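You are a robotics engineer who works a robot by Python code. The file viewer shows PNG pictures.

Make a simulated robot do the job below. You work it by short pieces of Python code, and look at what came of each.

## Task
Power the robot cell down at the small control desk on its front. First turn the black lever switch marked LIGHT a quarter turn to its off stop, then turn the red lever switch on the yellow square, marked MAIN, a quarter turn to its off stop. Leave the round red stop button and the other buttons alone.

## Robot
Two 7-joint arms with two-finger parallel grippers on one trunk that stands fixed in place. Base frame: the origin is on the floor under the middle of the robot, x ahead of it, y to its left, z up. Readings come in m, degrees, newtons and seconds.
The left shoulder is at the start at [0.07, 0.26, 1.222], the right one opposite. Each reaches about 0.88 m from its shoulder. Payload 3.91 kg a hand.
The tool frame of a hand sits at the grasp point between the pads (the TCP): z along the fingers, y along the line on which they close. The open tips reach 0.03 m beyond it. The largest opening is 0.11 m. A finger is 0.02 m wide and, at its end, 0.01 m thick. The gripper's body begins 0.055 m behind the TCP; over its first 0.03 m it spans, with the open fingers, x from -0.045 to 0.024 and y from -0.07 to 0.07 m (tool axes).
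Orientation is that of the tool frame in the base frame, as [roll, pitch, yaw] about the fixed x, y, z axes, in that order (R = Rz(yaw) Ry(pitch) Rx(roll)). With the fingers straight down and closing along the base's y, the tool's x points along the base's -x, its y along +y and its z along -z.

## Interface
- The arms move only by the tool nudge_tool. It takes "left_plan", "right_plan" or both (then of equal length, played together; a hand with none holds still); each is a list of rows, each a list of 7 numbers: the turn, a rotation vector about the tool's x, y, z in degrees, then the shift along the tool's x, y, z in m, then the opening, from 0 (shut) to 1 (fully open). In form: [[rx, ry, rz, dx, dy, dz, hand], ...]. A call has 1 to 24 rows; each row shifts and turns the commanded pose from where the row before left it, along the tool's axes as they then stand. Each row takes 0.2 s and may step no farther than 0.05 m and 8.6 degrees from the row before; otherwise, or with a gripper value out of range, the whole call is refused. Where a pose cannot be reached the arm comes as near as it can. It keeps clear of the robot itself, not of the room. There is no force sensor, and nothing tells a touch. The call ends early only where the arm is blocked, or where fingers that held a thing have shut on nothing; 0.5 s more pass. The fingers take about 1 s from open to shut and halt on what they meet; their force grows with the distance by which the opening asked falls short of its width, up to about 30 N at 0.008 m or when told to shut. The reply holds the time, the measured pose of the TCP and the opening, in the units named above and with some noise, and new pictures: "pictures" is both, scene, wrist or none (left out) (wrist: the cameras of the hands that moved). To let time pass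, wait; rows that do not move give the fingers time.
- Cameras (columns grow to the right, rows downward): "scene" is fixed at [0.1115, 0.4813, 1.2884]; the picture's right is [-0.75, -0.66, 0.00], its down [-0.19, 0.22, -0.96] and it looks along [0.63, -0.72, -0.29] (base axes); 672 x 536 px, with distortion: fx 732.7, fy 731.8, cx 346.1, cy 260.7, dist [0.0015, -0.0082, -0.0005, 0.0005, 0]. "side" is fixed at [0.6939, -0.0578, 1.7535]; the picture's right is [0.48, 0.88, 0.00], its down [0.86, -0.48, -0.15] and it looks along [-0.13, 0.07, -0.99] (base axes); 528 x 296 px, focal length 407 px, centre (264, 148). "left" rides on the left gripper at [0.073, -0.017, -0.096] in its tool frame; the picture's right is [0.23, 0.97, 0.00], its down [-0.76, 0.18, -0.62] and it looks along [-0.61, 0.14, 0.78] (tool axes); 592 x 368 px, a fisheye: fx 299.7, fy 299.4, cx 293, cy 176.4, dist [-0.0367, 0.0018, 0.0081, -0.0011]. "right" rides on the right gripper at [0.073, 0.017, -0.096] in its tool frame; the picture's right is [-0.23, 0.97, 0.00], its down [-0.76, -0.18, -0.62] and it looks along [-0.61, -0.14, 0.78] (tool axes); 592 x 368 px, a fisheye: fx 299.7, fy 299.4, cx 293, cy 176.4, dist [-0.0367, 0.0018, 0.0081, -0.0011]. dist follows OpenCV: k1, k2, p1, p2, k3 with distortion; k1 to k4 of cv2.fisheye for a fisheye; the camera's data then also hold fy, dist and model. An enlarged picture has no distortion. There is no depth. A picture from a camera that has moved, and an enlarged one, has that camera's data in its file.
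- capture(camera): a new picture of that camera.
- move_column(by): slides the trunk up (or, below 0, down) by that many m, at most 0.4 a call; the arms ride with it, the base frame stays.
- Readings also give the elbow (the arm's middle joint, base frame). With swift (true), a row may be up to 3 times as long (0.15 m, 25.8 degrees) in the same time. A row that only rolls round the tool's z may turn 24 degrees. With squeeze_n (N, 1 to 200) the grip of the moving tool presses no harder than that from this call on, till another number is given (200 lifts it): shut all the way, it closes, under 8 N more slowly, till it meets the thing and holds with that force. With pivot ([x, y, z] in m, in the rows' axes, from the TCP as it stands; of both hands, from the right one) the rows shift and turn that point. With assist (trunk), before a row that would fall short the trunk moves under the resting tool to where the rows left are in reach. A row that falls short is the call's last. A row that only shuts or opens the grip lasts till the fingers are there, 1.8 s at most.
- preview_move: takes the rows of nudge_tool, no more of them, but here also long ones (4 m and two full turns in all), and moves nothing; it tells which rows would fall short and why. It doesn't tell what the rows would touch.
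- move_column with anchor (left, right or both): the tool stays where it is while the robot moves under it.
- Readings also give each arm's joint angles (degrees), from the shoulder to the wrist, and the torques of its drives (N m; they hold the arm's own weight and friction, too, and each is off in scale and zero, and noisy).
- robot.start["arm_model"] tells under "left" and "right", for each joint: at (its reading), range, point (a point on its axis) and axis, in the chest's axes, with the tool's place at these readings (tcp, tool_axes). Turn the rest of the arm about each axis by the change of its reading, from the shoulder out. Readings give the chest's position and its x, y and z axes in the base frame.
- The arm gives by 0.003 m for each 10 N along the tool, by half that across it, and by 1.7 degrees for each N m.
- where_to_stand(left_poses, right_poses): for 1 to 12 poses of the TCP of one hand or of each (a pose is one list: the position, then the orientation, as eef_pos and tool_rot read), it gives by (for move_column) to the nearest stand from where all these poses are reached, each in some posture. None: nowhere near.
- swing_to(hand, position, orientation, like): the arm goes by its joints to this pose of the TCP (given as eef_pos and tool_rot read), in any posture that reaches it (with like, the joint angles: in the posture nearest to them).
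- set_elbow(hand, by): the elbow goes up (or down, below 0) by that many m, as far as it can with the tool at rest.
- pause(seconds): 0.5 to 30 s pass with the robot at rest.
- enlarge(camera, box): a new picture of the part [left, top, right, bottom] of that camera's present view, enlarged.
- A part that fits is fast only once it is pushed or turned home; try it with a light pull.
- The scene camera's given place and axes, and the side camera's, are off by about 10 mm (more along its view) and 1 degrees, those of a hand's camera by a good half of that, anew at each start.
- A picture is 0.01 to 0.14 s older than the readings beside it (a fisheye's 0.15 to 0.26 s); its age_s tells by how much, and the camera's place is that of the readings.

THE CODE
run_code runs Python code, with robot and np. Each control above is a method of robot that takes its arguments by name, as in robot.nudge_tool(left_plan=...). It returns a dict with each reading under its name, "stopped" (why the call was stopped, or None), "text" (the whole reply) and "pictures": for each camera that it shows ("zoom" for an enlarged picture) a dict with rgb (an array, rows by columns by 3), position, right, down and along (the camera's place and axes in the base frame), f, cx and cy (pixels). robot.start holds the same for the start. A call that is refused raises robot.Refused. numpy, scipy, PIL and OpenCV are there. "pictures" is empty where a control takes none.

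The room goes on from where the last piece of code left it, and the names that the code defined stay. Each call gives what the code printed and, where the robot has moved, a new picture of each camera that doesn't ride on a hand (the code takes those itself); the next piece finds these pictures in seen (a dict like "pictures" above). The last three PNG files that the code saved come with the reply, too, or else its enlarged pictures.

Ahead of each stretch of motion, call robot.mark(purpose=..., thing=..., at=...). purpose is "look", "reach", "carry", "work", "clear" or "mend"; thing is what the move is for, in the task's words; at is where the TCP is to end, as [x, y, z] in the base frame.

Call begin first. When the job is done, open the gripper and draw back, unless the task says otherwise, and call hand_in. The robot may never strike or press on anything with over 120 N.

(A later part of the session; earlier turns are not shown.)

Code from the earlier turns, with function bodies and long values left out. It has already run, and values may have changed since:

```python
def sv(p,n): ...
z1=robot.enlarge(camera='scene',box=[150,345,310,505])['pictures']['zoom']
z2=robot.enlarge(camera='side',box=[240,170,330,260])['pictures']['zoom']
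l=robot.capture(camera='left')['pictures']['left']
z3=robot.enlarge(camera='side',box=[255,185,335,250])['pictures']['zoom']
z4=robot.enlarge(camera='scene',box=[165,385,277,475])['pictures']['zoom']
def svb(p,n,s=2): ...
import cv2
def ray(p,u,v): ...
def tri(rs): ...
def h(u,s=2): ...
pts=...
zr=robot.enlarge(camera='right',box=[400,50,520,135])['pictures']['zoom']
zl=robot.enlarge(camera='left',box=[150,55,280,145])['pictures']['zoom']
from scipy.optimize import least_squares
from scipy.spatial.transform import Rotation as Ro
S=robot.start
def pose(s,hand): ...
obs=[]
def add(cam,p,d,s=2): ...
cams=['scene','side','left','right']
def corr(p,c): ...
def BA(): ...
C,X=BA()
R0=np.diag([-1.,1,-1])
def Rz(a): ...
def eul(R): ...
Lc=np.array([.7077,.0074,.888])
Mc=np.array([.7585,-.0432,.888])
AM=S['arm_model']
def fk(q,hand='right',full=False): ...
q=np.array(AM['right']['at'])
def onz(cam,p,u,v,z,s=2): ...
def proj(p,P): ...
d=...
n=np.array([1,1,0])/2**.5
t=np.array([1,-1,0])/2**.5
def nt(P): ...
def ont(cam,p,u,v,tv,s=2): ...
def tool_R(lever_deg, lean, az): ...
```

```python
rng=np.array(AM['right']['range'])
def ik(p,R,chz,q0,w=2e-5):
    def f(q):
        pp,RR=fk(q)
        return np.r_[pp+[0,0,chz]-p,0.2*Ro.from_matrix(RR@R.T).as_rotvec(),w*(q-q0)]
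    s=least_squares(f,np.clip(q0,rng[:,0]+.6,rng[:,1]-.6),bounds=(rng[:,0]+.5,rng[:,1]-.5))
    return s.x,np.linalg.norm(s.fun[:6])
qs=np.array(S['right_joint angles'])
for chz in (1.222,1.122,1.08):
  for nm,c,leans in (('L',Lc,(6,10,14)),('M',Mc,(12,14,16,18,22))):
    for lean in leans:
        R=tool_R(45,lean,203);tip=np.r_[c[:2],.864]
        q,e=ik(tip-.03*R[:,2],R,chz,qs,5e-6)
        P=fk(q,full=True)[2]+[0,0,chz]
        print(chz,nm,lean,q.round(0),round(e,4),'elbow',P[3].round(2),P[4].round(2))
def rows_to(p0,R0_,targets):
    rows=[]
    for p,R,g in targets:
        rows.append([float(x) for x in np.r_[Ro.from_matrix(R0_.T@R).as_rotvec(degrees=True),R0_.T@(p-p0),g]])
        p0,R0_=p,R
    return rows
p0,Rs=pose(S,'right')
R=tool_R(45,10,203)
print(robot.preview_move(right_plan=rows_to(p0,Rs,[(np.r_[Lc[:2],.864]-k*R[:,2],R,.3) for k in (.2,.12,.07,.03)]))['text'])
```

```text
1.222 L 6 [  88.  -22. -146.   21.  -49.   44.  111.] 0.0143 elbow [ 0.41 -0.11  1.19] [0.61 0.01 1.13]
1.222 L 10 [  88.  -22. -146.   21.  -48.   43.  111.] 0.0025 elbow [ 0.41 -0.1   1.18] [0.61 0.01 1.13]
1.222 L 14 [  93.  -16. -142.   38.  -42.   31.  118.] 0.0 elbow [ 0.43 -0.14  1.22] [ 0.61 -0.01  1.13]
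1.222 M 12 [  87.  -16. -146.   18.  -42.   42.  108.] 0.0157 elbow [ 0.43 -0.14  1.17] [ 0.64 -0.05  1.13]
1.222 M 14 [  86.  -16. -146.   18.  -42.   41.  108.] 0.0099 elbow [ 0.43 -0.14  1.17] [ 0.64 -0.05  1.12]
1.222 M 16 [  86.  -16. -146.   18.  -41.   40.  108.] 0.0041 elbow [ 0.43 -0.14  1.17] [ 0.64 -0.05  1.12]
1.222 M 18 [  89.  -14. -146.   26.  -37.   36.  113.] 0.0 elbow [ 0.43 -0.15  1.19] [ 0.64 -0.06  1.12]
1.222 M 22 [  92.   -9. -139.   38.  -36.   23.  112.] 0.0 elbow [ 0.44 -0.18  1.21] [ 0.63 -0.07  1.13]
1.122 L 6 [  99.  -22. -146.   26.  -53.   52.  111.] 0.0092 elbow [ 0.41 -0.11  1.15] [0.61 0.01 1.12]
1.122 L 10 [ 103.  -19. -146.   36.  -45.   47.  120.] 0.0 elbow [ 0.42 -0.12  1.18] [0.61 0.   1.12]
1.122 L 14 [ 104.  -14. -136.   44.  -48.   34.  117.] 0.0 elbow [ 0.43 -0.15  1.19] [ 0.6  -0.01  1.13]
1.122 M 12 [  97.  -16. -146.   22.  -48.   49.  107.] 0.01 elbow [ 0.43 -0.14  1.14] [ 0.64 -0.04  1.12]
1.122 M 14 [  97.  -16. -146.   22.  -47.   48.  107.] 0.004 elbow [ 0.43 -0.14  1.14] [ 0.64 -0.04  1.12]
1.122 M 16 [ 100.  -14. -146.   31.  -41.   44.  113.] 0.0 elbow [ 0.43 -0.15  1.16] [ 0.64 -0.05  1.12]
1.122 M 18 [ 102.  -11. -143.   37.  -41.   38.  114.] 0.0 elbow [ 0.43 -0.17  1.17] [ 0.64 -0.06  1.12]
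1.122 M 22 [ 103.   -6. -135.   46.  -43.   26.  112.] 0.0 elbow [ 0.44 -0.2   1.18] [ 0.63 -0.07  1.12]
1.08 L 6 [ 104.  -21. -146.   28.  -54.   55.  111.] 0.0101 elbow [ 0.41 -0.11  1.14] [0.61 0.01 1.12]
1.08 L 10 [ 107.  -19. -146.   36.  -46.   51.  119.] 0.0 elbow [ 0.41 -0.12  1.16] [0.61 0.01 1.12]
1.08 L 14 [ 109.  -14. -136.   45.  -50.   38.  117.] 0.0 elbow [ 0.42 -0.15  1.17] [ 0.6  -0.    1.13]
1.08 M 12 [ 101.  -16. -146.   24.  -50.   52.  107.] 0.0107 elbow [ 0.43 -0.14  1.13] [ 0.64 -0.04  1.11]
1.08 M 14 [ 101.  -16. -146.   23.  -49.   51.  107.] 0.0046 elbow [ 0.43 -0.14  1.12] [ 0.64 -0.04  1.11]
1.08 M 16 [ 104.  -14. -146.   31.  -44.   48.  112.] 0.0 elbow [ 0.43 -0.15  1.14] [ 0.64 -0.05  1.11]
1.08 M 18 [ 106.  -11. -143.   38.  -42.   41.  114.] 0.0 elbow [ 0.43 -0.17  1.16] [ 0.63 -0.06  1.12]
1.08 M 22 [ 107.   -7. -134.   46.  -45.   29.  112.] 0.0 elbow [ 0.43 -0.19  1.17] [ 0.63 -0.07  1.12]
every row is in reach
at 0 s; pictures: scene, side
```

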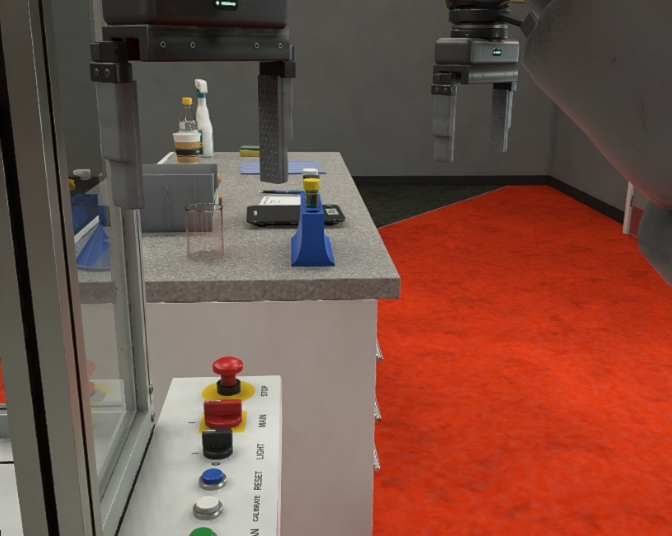

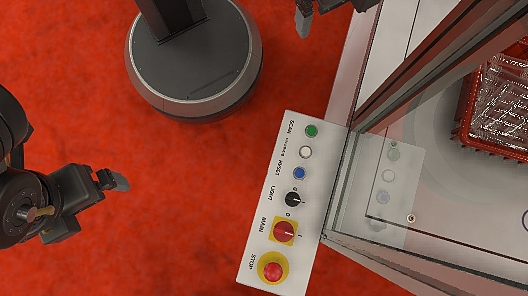

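```python
from scipy.spatial.transform import Slerp
def ease(N): 
    s=np.arange(1,N+1)/N;return s*s*(3-2*s)
def line(p0,Ra,g0,p1,Rb,g1,N):
    sl=Slerp([0,1],Ro.from_matrix([Ra,Rb]))
    return [(p0+(p1-p0)*s,sl(s).as_matrix(),g0+(g1-g0)*s) for s in ease(N)]
Lxy=.5055*n+.4954*t;Mxy=.5056*n+.5680*t
RL=tool_R(45,12,203)
pre=Lxy+[0,0,.8645]-(.03+.035)*RL[:,2]
robot.mark(purpose='reach',thing='black lever switch marked LIGHT',at=[float(x) for x in pre])
o=robot.move_column(by=-0.1);print(o['text'])
p0,Ra=pose(o,'right')
rows=rows_to(p0,Ra,line(p0,Ra,1,pre,RL,.33,13))
pv=robot.preview_move(right_plan=rows)['text'];print(pv)
if o['stopped'] is None and 'every row' in pv:
    o=robot.nudge_tool(right_plan=rows,pictures='wrist');print(o['text']);print(pre,eul(RL))
    r2=robot.capture(camera='right')['pictures']['right'];svb(r2,'r.png')
    z5=robot.enlarge(camera='scene',box=[165,375,277,465])['pictures']['zoom'];svb(z5,'z5.png')
```

```text
t: 1.8
left_eef_pos: [0.4978, 0.1718, 1.1282]
left_tool_rot: [179.8, 0.0, -179.9]
left_gripper_width: 0.1098
left_joint angles: [135.3, 19.3, -110.1, 95.4, -83.6, 41.7, 160.8]
left_joint torques: [19.77, 1.53, 4.35, -2.9, 0.08, 0.0, 0.23]
left_elbow: [0.3344, 0.3572, 1.3771]
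right_eef_pos: [0.5674, -0.2773, 1.1011]
right_tool_rot: [179.9, 0.0, -180.0]
right_gripper_width: 0.11
right_joint angles: [132.4, 23.4, -124.0, 80.4, -83.6, 39.9, 137.4]
right_joint torques: [25.11, -2.45, 4.92, -3.72, 0.12, -0.06, 0.14]
right_elbow: [0.3479, -0.3879, 1.3504]
trunk travel left (down, up): [-0.632, 0.308]
chest position: [-0.0005, 0.0001, 1.1217]
chest axes: [[1.0, 0.0, 0.0004], [0.0, 1.0, 0.0], [-0.0004, 0.0, 1.0]]
every row is in reach
t: 5.0
left_eef_pos: [0.4988, 0.1711, 1.1282]
left_tool_rot: [179.8, 0.0, -180.0]
left_gripper_width: 0.1098
left_joint angles: [135.4, 19.3, -110.2, 95.1, -83.7, 41.8, 160.4]
left_joint torques: [20.19, 0.9, 3.85, -1.9, -0.01, 0.06, 0.23]
left_elbow: [0.3314, 0.3618, 1.3774]
right_eef_pos: [0.6973, 0.0003, 0.9267]
right_tool_rot: [-175.1, 11.0, -134.3]
right_gripper_width: 0.0379
right_joint angles: [106.6, -15.1, -133.9, 40.9, -55.4, 38.4, 112.0]
right_joint torques: [32.49, 2.56, 2.9, -5.15, 0.28, -0.21, 0.14]
right_elbow: [0.4173, -0.1394, 1.2001]
right joints allow a turn about the tool's z of: [80.0, -300.0]
trunk travel left (down, up): [-0.632, 0.308]
chest position: [0.0013, -0.0004, 1.1197]
chest axes: [[1.0, 0.0, -0.0001], [0.0, 1.0, -0.0001], [0.0001, 0.0001, 1.0]]
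[0.69530324 0.00186134 0.92807959] [np.float64(-175.3607772626569), np.float64(11.07910854300602), np.float64(-134.1066267526322)]
at 5 s; pictures: scene, side, r.png, z5.png
```

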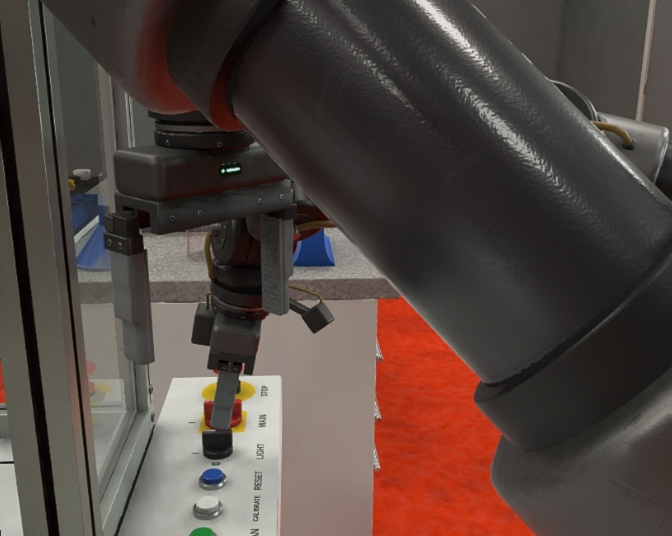

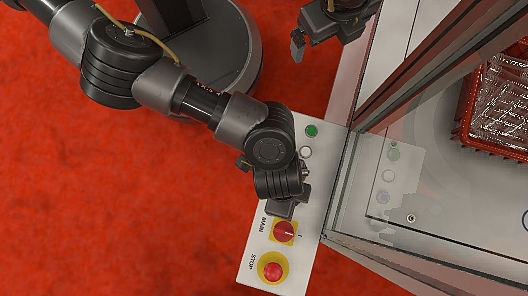

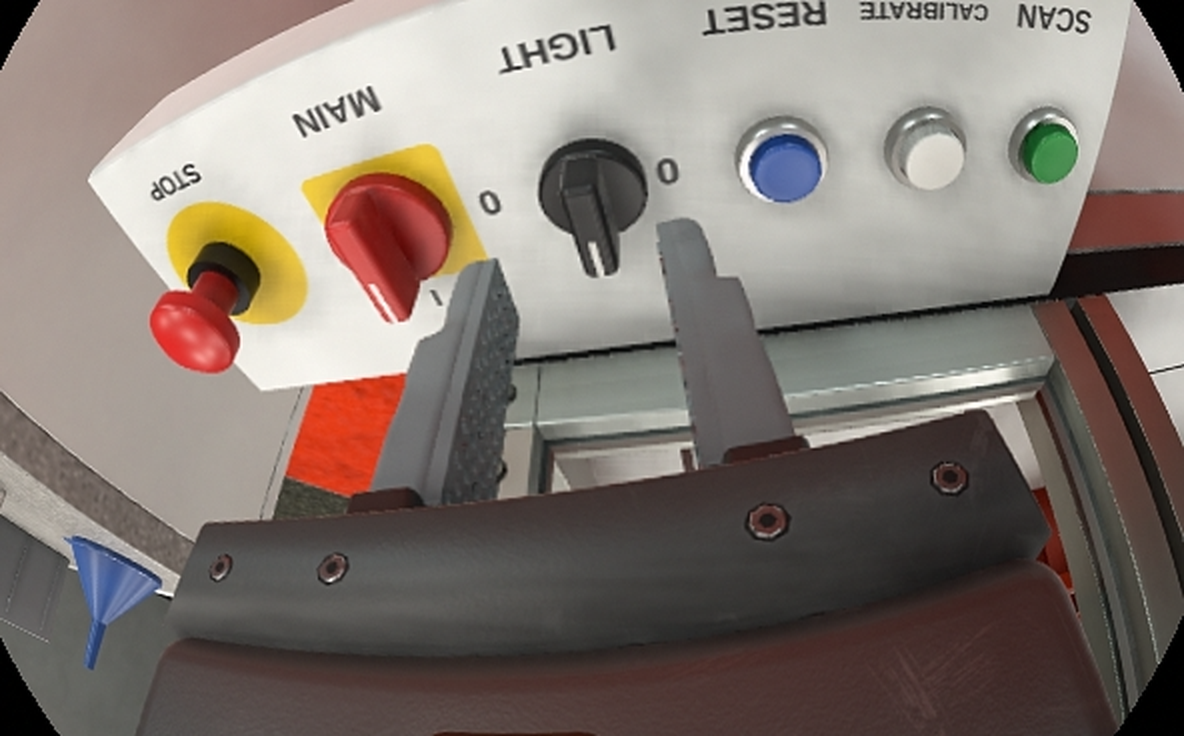

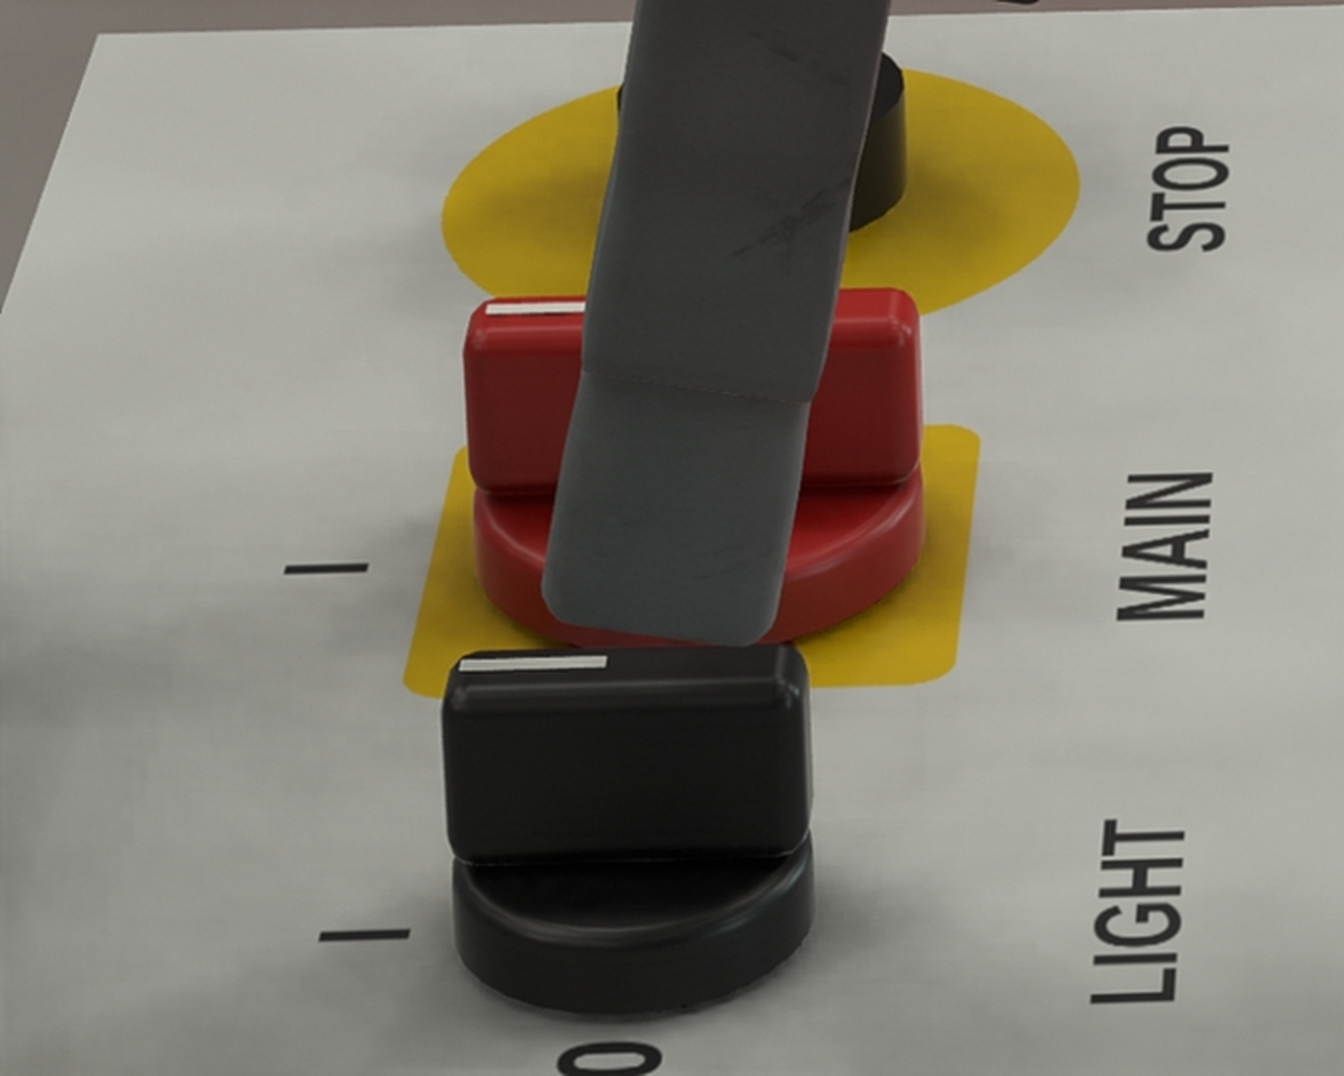

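```python
cs=[robot.capture(camera='right') for _ in range(4)]
print(cs[0].keys(),cs[0]['text'])
for c in cs: print(c['pictures']['right']['position'],c['pictures']['right']['along'])
zr2=robot.enlarge(camera='right',box=[150,40,360,190])['pictures']['zoom'];svb(zr2,'zr2.png')
print({a:b for a,b in zr2.items() if a!='rgb'})
for k in X: print(k,(proj(corr(zr2,C['right']),X[k])[0]*2+.5).round(0))
p,R=pose(o,'right')
for sy in (1,-1):
  for sx in (1,-1):
    for yy in (.019,.029):
        P=p+R@[sx*.01,sy*yy,.03]
        print(sx,sy*yy,(proj(corr(z5,C['scene']),P)[0]*2+.5).round(0),(proj(corr(zr2,C['right']),P)[0]*2+.5).round(0))
```

```text
dict_keys(['stopped', 'text', 'taken', 'pictures']) taken
[ 0.6156 -0.0465  1.0047] [ 0.6655  0.3859 -0.6389]
[ 0.6156 -0.0465  1.0047] [ 0.6655  0.3859 -0.6389]
[ 0.6156 -0.0465  1.0047] [ 0.6655  0.3859 -0.6389]
[ 0.6156 -0.0465  1.0047] [ 0.6655  0.3859 -0.6389]
{'position': array([ 0.6156, -0.0465,  1.0047]), 'right': array([-0.5284,  0.8482, -0.0381]), 'down': array([0.5272, 0.363 , 0.7684]), 'along': array([ 0.6655,  0.3859, -0.6389]), 'f': 721.3, 'cx': 413.3, 'cy': 475.3, 'age_s': 0.221}
L_I [888. 679.]
L_O [1034.  491.]
L_in [840. 680.]
L_out [866. 764.]
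M_I [452. 815.]
M_O [585. 573.]
M_in [274. 779.]
M_out [343. 875.]
blue [1358.  476.]
bolt1 [ 619. 1051.]
bolt2 [ 587. 1244.]
white [1850.  387.]
1 0.019 [772. 576.] [991. 632.]
1 0.029 [763. 638.] [1097.  609.]
-1 0.019 [555. 545.] [1022.  806.]
-1 0.029 [544. 607.] [1120.  787.]
1 -0.019 [805. 353.] [607. 714.]
1 -0.029 [813. 298.] [511. 735.]
-1 -0.019 [597. 324.] [668. 876.]
-1 -0.029 [607. 268.] [579. 893.]
at 5 s; pictures: zr2.png
```

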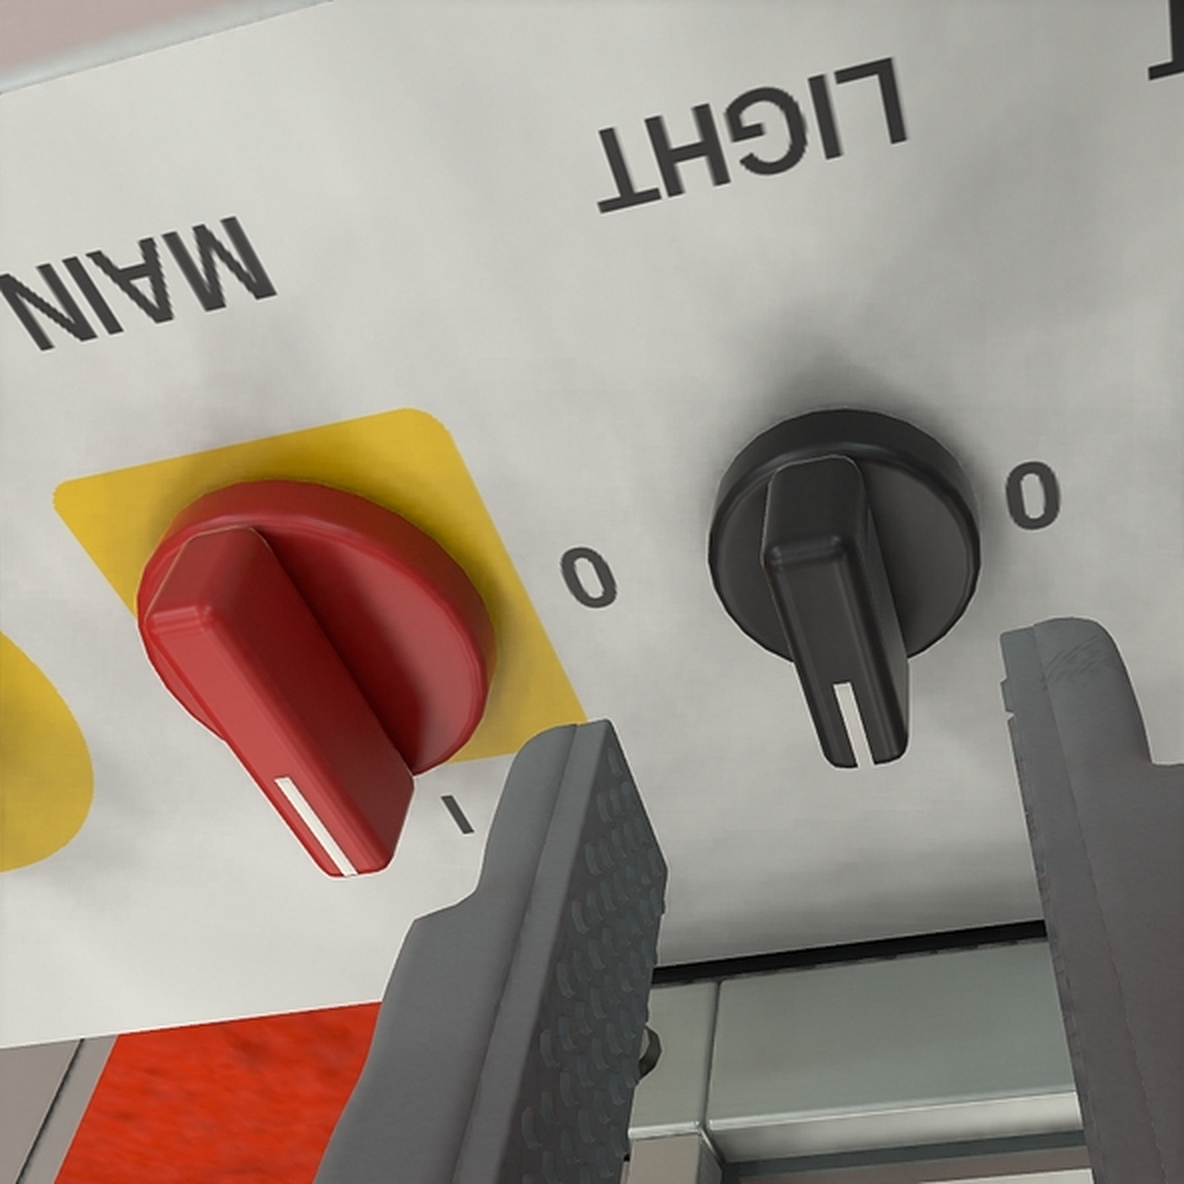

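```python
p0,Ra=pose(o,'right')
gL=Lxy+[0,0,.865]-.03*RL[:,2]
robot.mark(purpose='reach',thing='black lever switch marked LIGHT',at=[float(x) for x in gL])
rows=rows_to(p0,Ra,line(p0,Ra,.33,gL,RL,.25,5))+[[0,0,0,0,0,0,.25],[0,0,0,0,0,0,0]]
o=robot.nudge_tool(right_plan=rows,squeeze_n=20);print(o['text']);print(gL)
def look(sb=[165,385,277,475],rb=[210,70,370,190]):
    global zs,zw
    zs=robot.enlarge(camera='scene',box=sb)['pictures']['zoom'];svb(zs,'zs.png')
    zw=robot.enlarge(camera='right',box=rb)['pictures']['zoom'];svb(zw,'zw.png')
look()
```

```text
t: 7.6
left_eef_pos: [0.5007, 0.1723, 1.1276]
left_tool_rot: [179.8, 0.0, -180.0]
left_gripper_width: 0.1098
left_joint angles: [135.4, 19.3, -110.2, 95.1, -83.7, 41.8, 160.5]
left_joint torques: [20.19, 1.14, 4.13, -2.08, -0.04, 0.01, 0.33]
left_elbow: [0.3314, 0.3618, 1.3774]
right_eef_pos: [0.7023, 0.0054, 0.8956]
right_tool_rot: [-175.7, 11.1, -134.0]
right_gripper_width: 0.0117
right_joint angles: [102.5, -16.6, -135.9, 36.7, -53.6, 38.5, 111.4]
right_joint torques: [30.22, 1.07, 2.82, -4.14, 0.04, 0.55, -0.01]
right_elbow: [0.4252, -0.1295, 1.1758]
right joints allow a turn about the tool's z of: [80.0, -290.0]
trunk travel left (down, up): [-0.632, 0.308]
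chest position: [0.0012, 0.0003, 1.1214]
chest axes: [[1.0, 0.0, -0.0007], [0.0, 1.0, -0.0001], [0.0007, 0.0001, 1.0]]
[0.70200167 0.00470465 0.89434443]
at 8 s; pictures: scene, side, zs.png, zw.png
```

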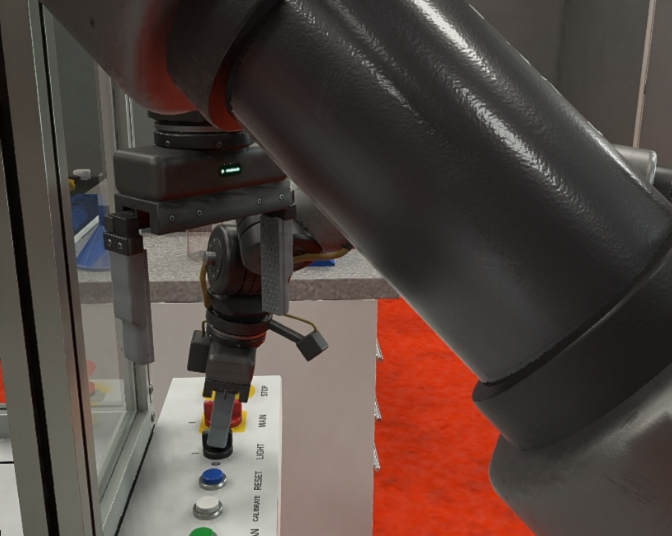

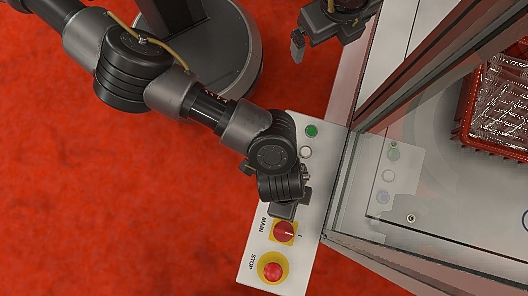

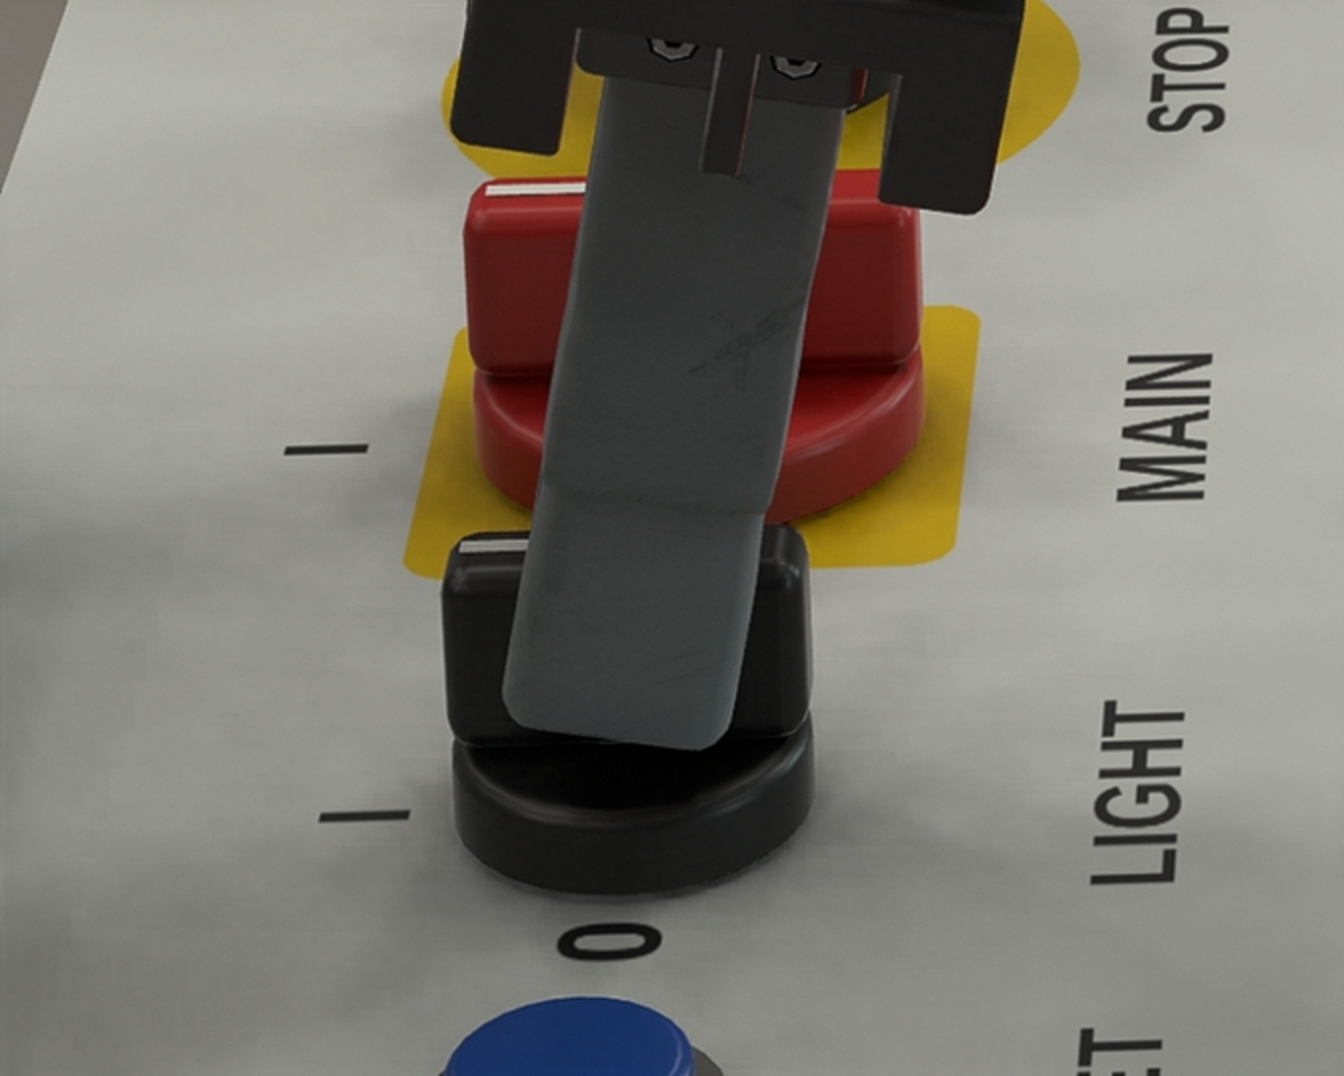

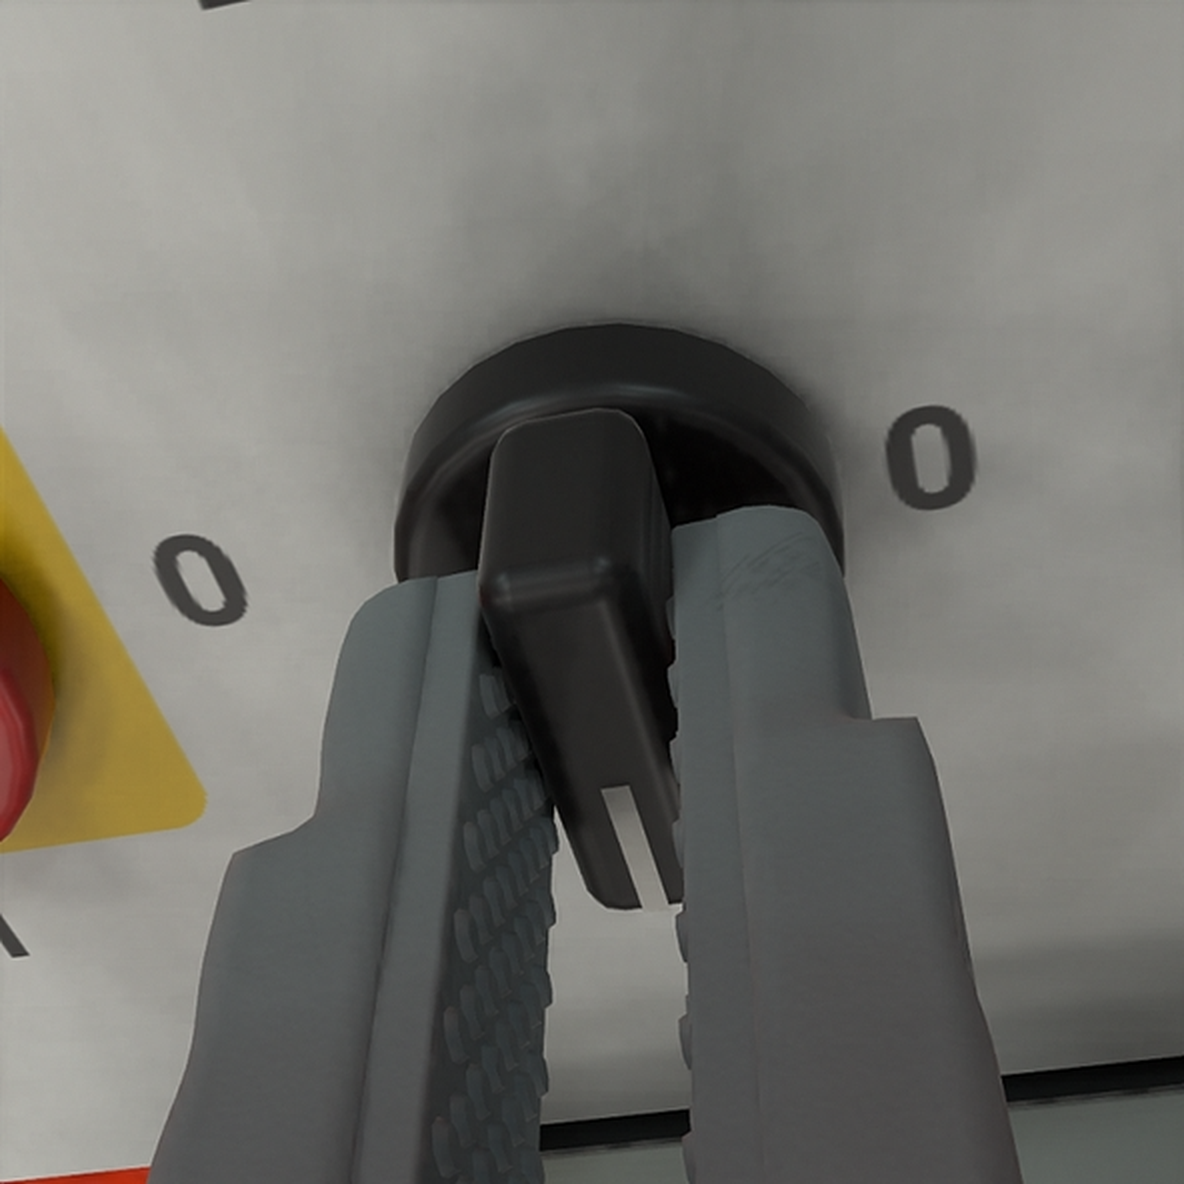

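```python
RL2=tool_R(137.5,12,203)
ang=Ro.from_matrix(RL.T@RL2).as_rotvec(degrees=True);print(ang)
rows=[[0,0,float(a),0,0,0,0] for a in np.diff(np.r_[0,ease(12)])*ang[2]]
pv=robot.preview_move(right_plan=rows)['text'];print(pv)
if 'every row' in pv:
    robot.mark(purpose='work',thing='black lever switch marked LIGHT',at=[float(x) for x in gL])
    o=robot.nudge_tool(right_plan=rows);print(o['text'])
    look()
```

```text
[-4.00628793e-16  1.33614164e-15 -9.15825708e+01]
every row is in reach
t: 10.3
left_eef_pos: [0.5007, 0.1728, 1.1274]
left_tool_rot: [179.8, -0.1, -180.0]
left_gripper_width: 0.1098
left_joint angles: [135.3, 19.4, -110.2, 95.2, -83.6, 41.8, 160.5]
left_joint torques: [21.26, 0.53, 4.1, -2.6, -0.12, 0.07, 0.23]
left_elbow: [0.3314, 0.3618, 1.3774]
right_eef_pos: [0.7022, 0.0058, 0.8947]
right_tool_rot: [-168.9, -4.6, -44.2]
right_gripper_width: 0.0136
right_joint angles: [103.1, -16.5, -138.0, 38.2, -50.8, 39.6, 23.3]
right_joint torques: [30.41, 0.9, 2.93, -4.02, 0.18, 0.52, -0.44]
right_elbow: [0.4229, -0.1331, 1.1772]
right joints allow a turn about the tool's z of: [170.0, -200.0]
trunk travel left (down, up): [-0.632, 0.308]
chest position: [0.0, 0.0005, 1.1212]
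chest axes: [[1.0, 0.0001, -0.0008], [-0.0001, 1.0, -0.0005], [0.0008, 0.0005, 1.0]]
at 10 s; pictures: scene, side, zs.png, zw.png
```

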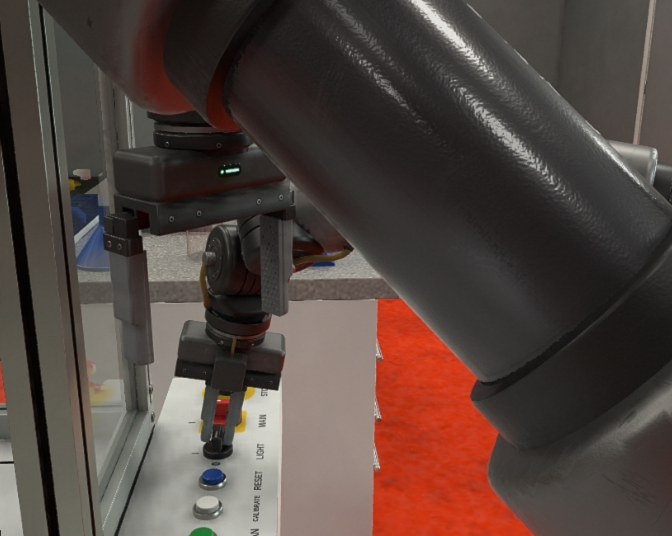

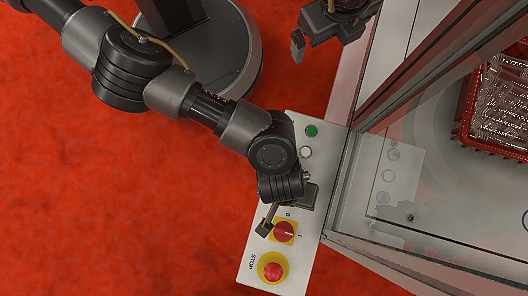

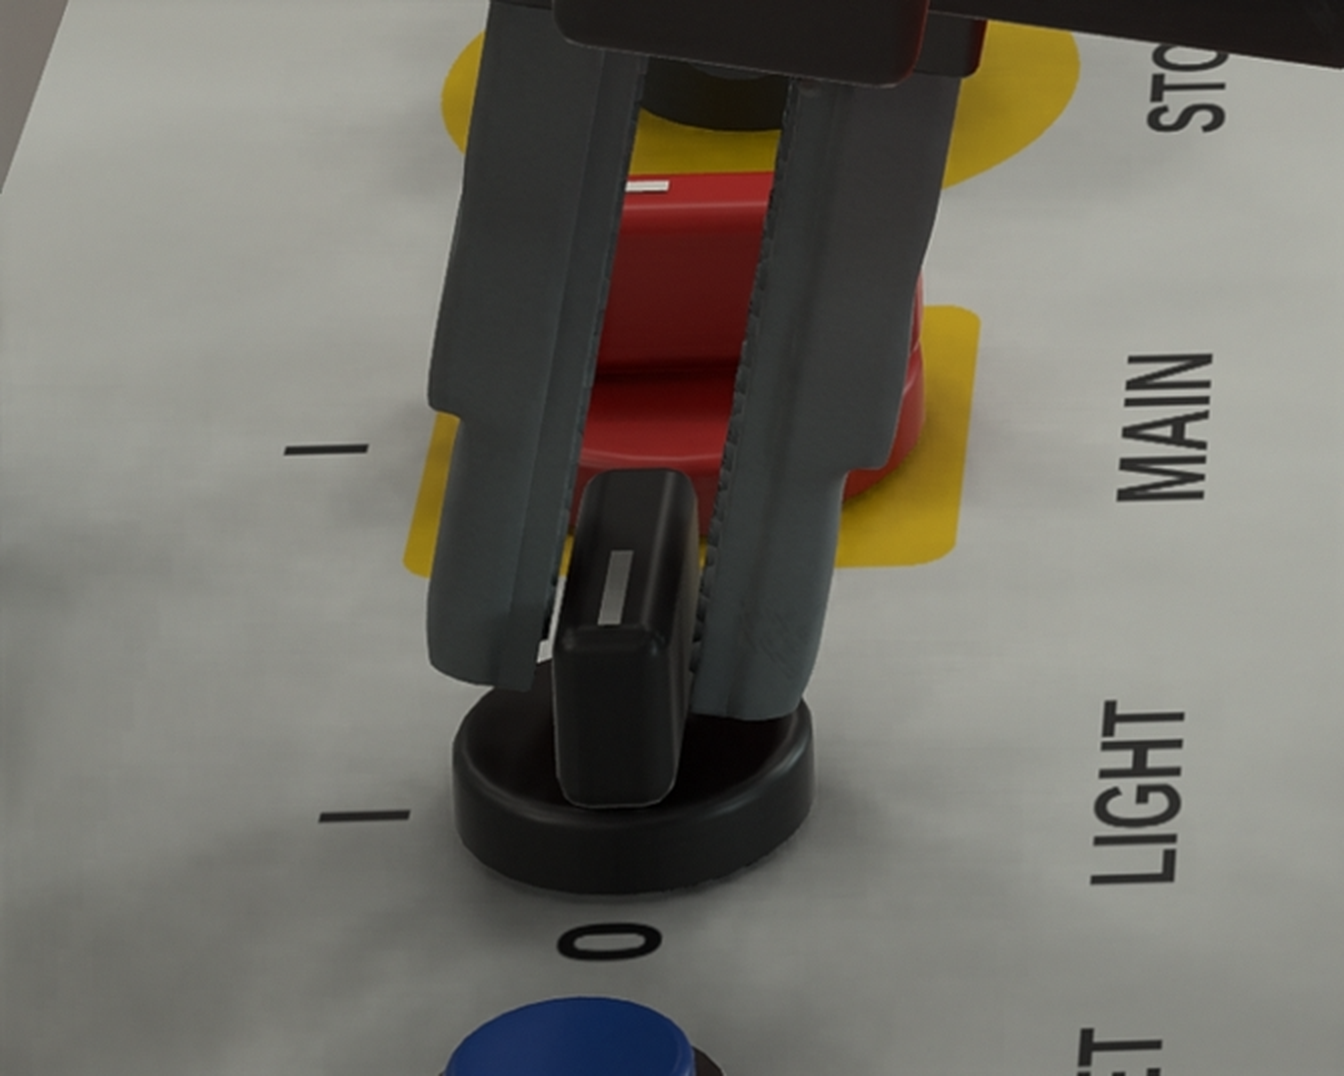

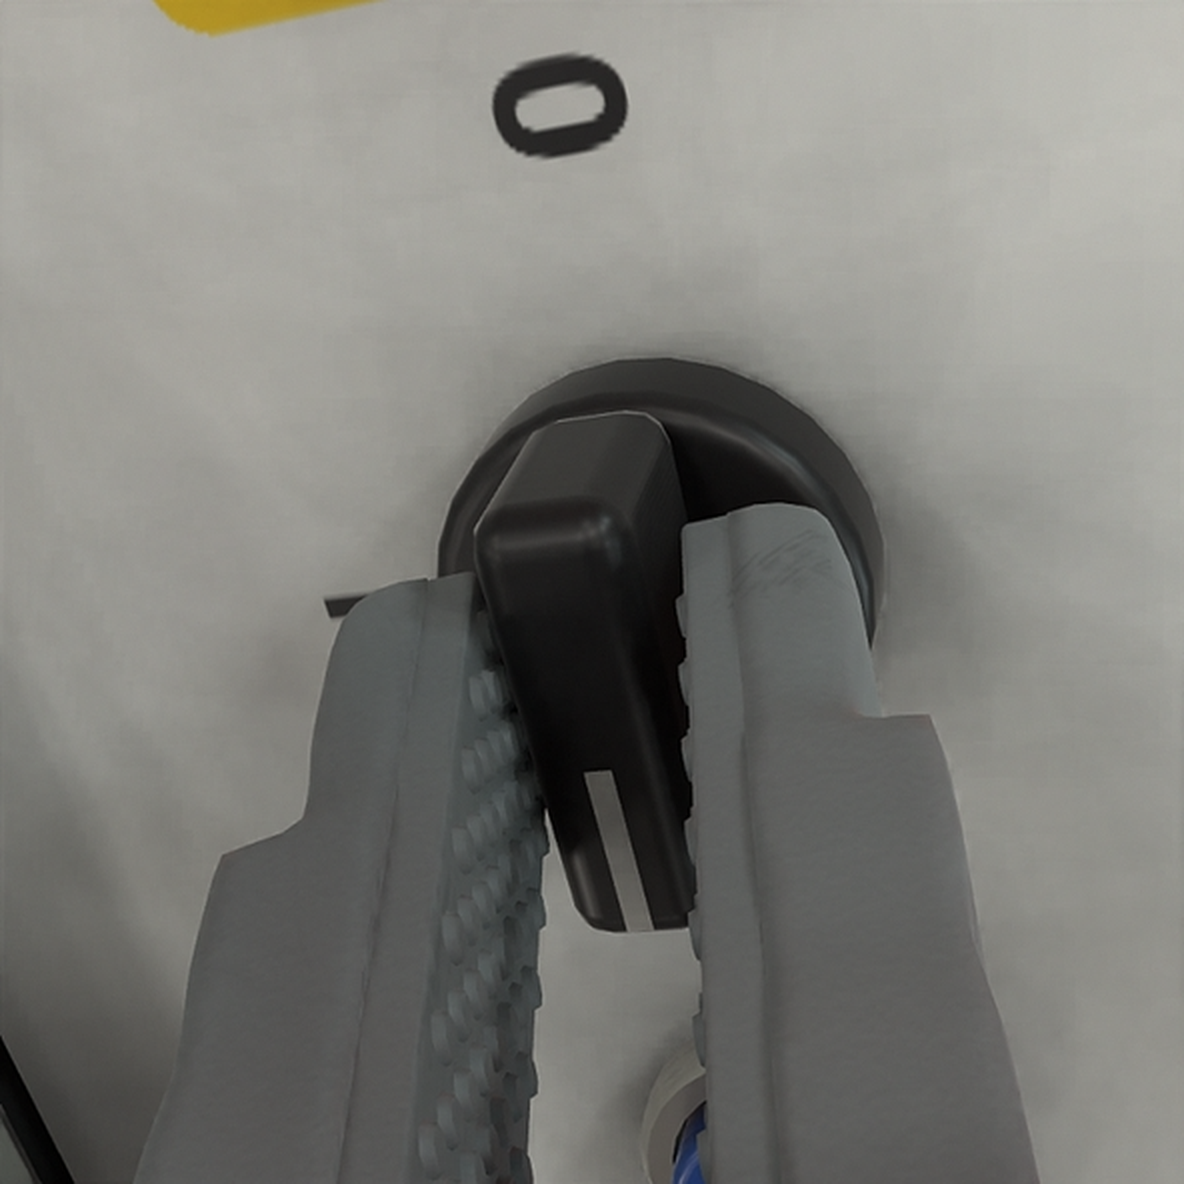

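```python
def angle(cam,p,a,b,z=.875):
    A=onz(cam,p,*a,z);B=onz(cam,p,*b,z);d=B-A;return np.degrees(np.arctan2(d[1],d[0])),nt(A),nt(B)
print(angle('scene',zs,(621.5,551),(609,624)))
print(angle('right',zw,(597,772),(640,931)))
RM=tool_R(45,18,203)
tipM=Mxy+[0.0006,0.0003,.866]
gM=tipM-.03*RM[:,2];preM=gM-.032*RM[:,2]
def ss(x): x=np.clip(x,0,1);return x*x*(3-2*x)
up=gL-.032*RL2[:,2]
T=[(gL,RL2,.27)]
N=20
for i in range(1,N+1):
    a=ss(i/5);b=np.interp((i-3)/(N-3),np.linspace(0,1,101),np.r_[0,np.cumsum(np.minimum(1,np.minimum(np.arange(100)+.5,99.5-np.arange(100))/18))]/82)
    T.append((gL+(up-gL)*a+(preM-up)*b,tool_R(137.5-92.5*b,12+6*ss(b*1.2),203),.27))
rowsM=rows_to(gL,RL2,T)
print(np.round(rowsM,3))
print(robot.preview_move(right_plan=rowsM+[[0,0,0,0,0,.032,.27],[0,0,-92,0,0,0,.27]])['text'])
```

```text
(np.float64(135.68392479485271), array([0.5055, 0.4939, 0.875 ]), array([0.5053, 0.4803, 0.875 ]))
(np.float64(136.54962486545617), array([0.5056, 0.4925, 0.875 ]), array([0.5052, 0.4793, 0.875 ]))
[[ 0.000e+00  0.000e+00  0.000e+00  0.000e+00  0.000e+00  0.000e+00
   2.700e-01]
 [ 0.000e+00  0.000e+00  0.000e+00 -0.000e+00  0.000e+00 -3.000e-03
   2.700e-01]
 [ 0.000e+00  0.000e+00  0.000e+00 -0.000e+00  0.000e+00 -8.000e-03
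   2.700e-01]
 [ 0.000e+00  0.000e+00  0.000e+00  0.000e+00 -0.000e+00 -9.000e-03
   2.700e-01]
 [ 3.000e-03  1.000e-03  1.072e+00  1.000e-03  0.000e+00 -8.000e-03
   2.700e-01]
 [ 4.800e-02  1.900e-02  3.207e+00  2.000e-03  0.000e+00 -3.000e-03
   2.700e-01]
 [ 2.000e-01  6.200e-02  5.335e+00  4.000e-03  0.000e+00  0.000e+00
   2.700e-01]
 [ 4.260e-01  8.400e-02  6.498e+00  5.000e-03 -0.000e+00  0.000e+00
   2.700e-01]
 [ 5.860e-01  4.800e-02  6.479e+00  5.000e-03 -1.000e-03  0.000e+00
   2.700e-01]
 [ 6.950e-01 -2.200e-02  6.444e+00  5.000e-03 -1.000e-03  0.000e+00
   2.700e-01]
 [ 7.490e-01 -1.080e-01  6.410e+00  5.000e-03 -2.000e-03  0.000e+00
   2.700e-01]
 [ 7.480e-01 -1.950e-01  6.385e+00  4.000e-03 -2.000e-03  0.000e+00
   2.700e-01]
 [ 6.930e-01 -2.660e-01  6.379e+00  4.000e-03 -3.000e-03  0.000e+00
   2.700e-01]
 [ 5.910e-01 -3.060e-01  6.399e+00  4.000e-03 -3.000e-03  0.000e+00
   2.700e-01]
 [ 4.520e-01 -3.020e-01  6.450e+00  3.000e-03 -4.000e-03  0.000e+00
   2.700e-01]
 [ 2.860e-01 -2.430e-01  6.533e+00  3.000e-03 -4.000e-03  1.000e-03
   2.700e-01]
 [ 1.100e-01 -1.180e-01  6.640e+00  2.000e-03 -4.000e-03  1.000e-03
   2.700e-01]
 [ 2.000e-03 -2.000e-03  6.730e+00  2.000e-03 -5.000e-03  1.000e-03
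   2.700e-01]
 [ 0.000e+00 -0.000e+00  5.563e+00  1.000e-03 -4.000e-03  0.000e+00
   2.700e-01]
 [-0.000e+00  0.000e+00  3.361e+00  0.000e+00 -2.000e-03  0.000e+00
   2.700e-01]
 [ 0.000e+00  0.000e+00  1.126e+00  0.000e+00 -1.000e-03  0.000e+00
   2.700e-01]]
every row is in reach
at 10 s; pictures: scene, side
```

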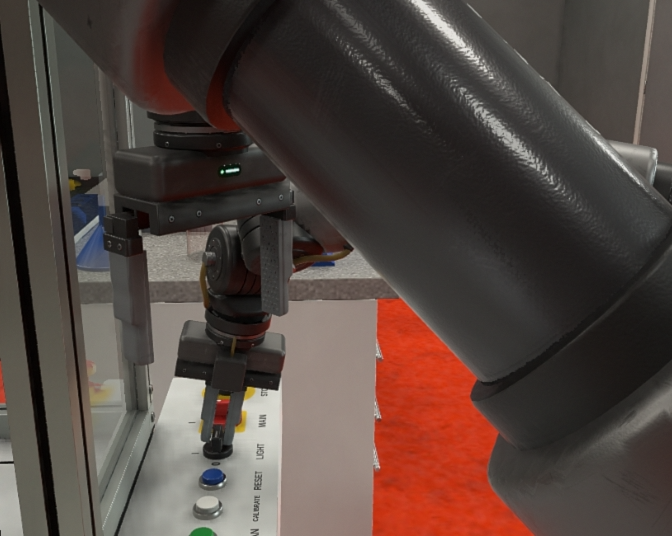

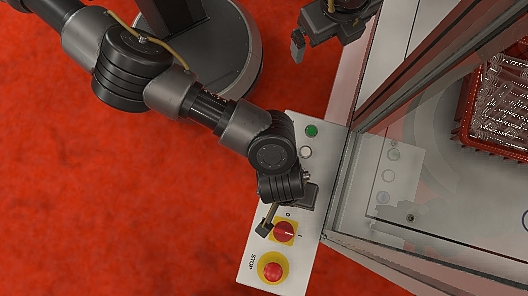

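```python
robot.mark(purpose='clear',thing='black lever switch marked LIGHT',at=[float(x) for x in gL])
o=robot.nudge_tool(right_plan=rowsM[:1]);print(o['right_gripper_width'],o['right_eef_pos'],o['right_tool_rot'],o['stopped'])
if o['right_gripper_width']>.024:
    robot.mark(purpose='reach',thing='red lever switch marked MAIN',at=[float(x) for x in preM])
    o=robot.nudge_tool(right_plan=rowsM[1:]);print(o['text']);print(preM,eul(RM))
    look(sb=[165,375,277,465])
    for k in ('M_in','M_out','M_O','M_I'): print(k,(proj(corr(zw,C['right']),X[k])[0]*2+.5).round(0))
```

```text
0.0292 [0.7026, 0.0044, 0.8948] [-169.1, -4.5, -43.3] None
t: 15.2
left_eef_pos: [0.4997, 0.1703, 1.1272]
left_tool_rot: [179.8, 0.0, -180.0]
left_gripper_width: 0.1098
left_joint angles: [135.2, 19.4, -110.2, 95.3, -83.6, 41.7, 160.6]
left_joint torques: [19.99, 1.15, 4.54, -2.34, -0.03, 0.01, 0.33]
left_elbow: [0.3374, 0.357, 1.3758]
right_eef_pos: [0.7416, -0.052, 0.9233]
right_tool_rot: [-172.9, 16.8, -133.1]
right_gripper_width: 0.0292
right_joint angles: [98.9, -11.0, -116.6, 23.9, -66.9, 24.8, 86.8]
right_joint torques: [33.06, 0.82, 2.67, -3.4, 0.64, -0.1, 0.04]
right_elbow: [0.4349, -0.1583, 1.1676]
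right joints allow a turn about the tool's z of: [90.0, -290.0]
trunk travel left (down, up): [-0.632, 0.308]
chest position: [-0.0007, -0.0013, 1.122]
chest axes: [[1.0, 0.0, -0.0002], [0.0, 1.0, 0.0001], [0.0002, -0.0001, 1.0]]
[ 0.74211384 -0.0513095   0.9249655 ] [np.float64(-172.7597428261045), np.float64(16.5239727090445), np.float64(-132.9306202665658)]
M_in [620. 563.]
M_out [664. 706.]
M_O [1075.  234.]
M_I [725. 600.]
at 15 s; pictures: scene, side, zs.png, zw.png
```

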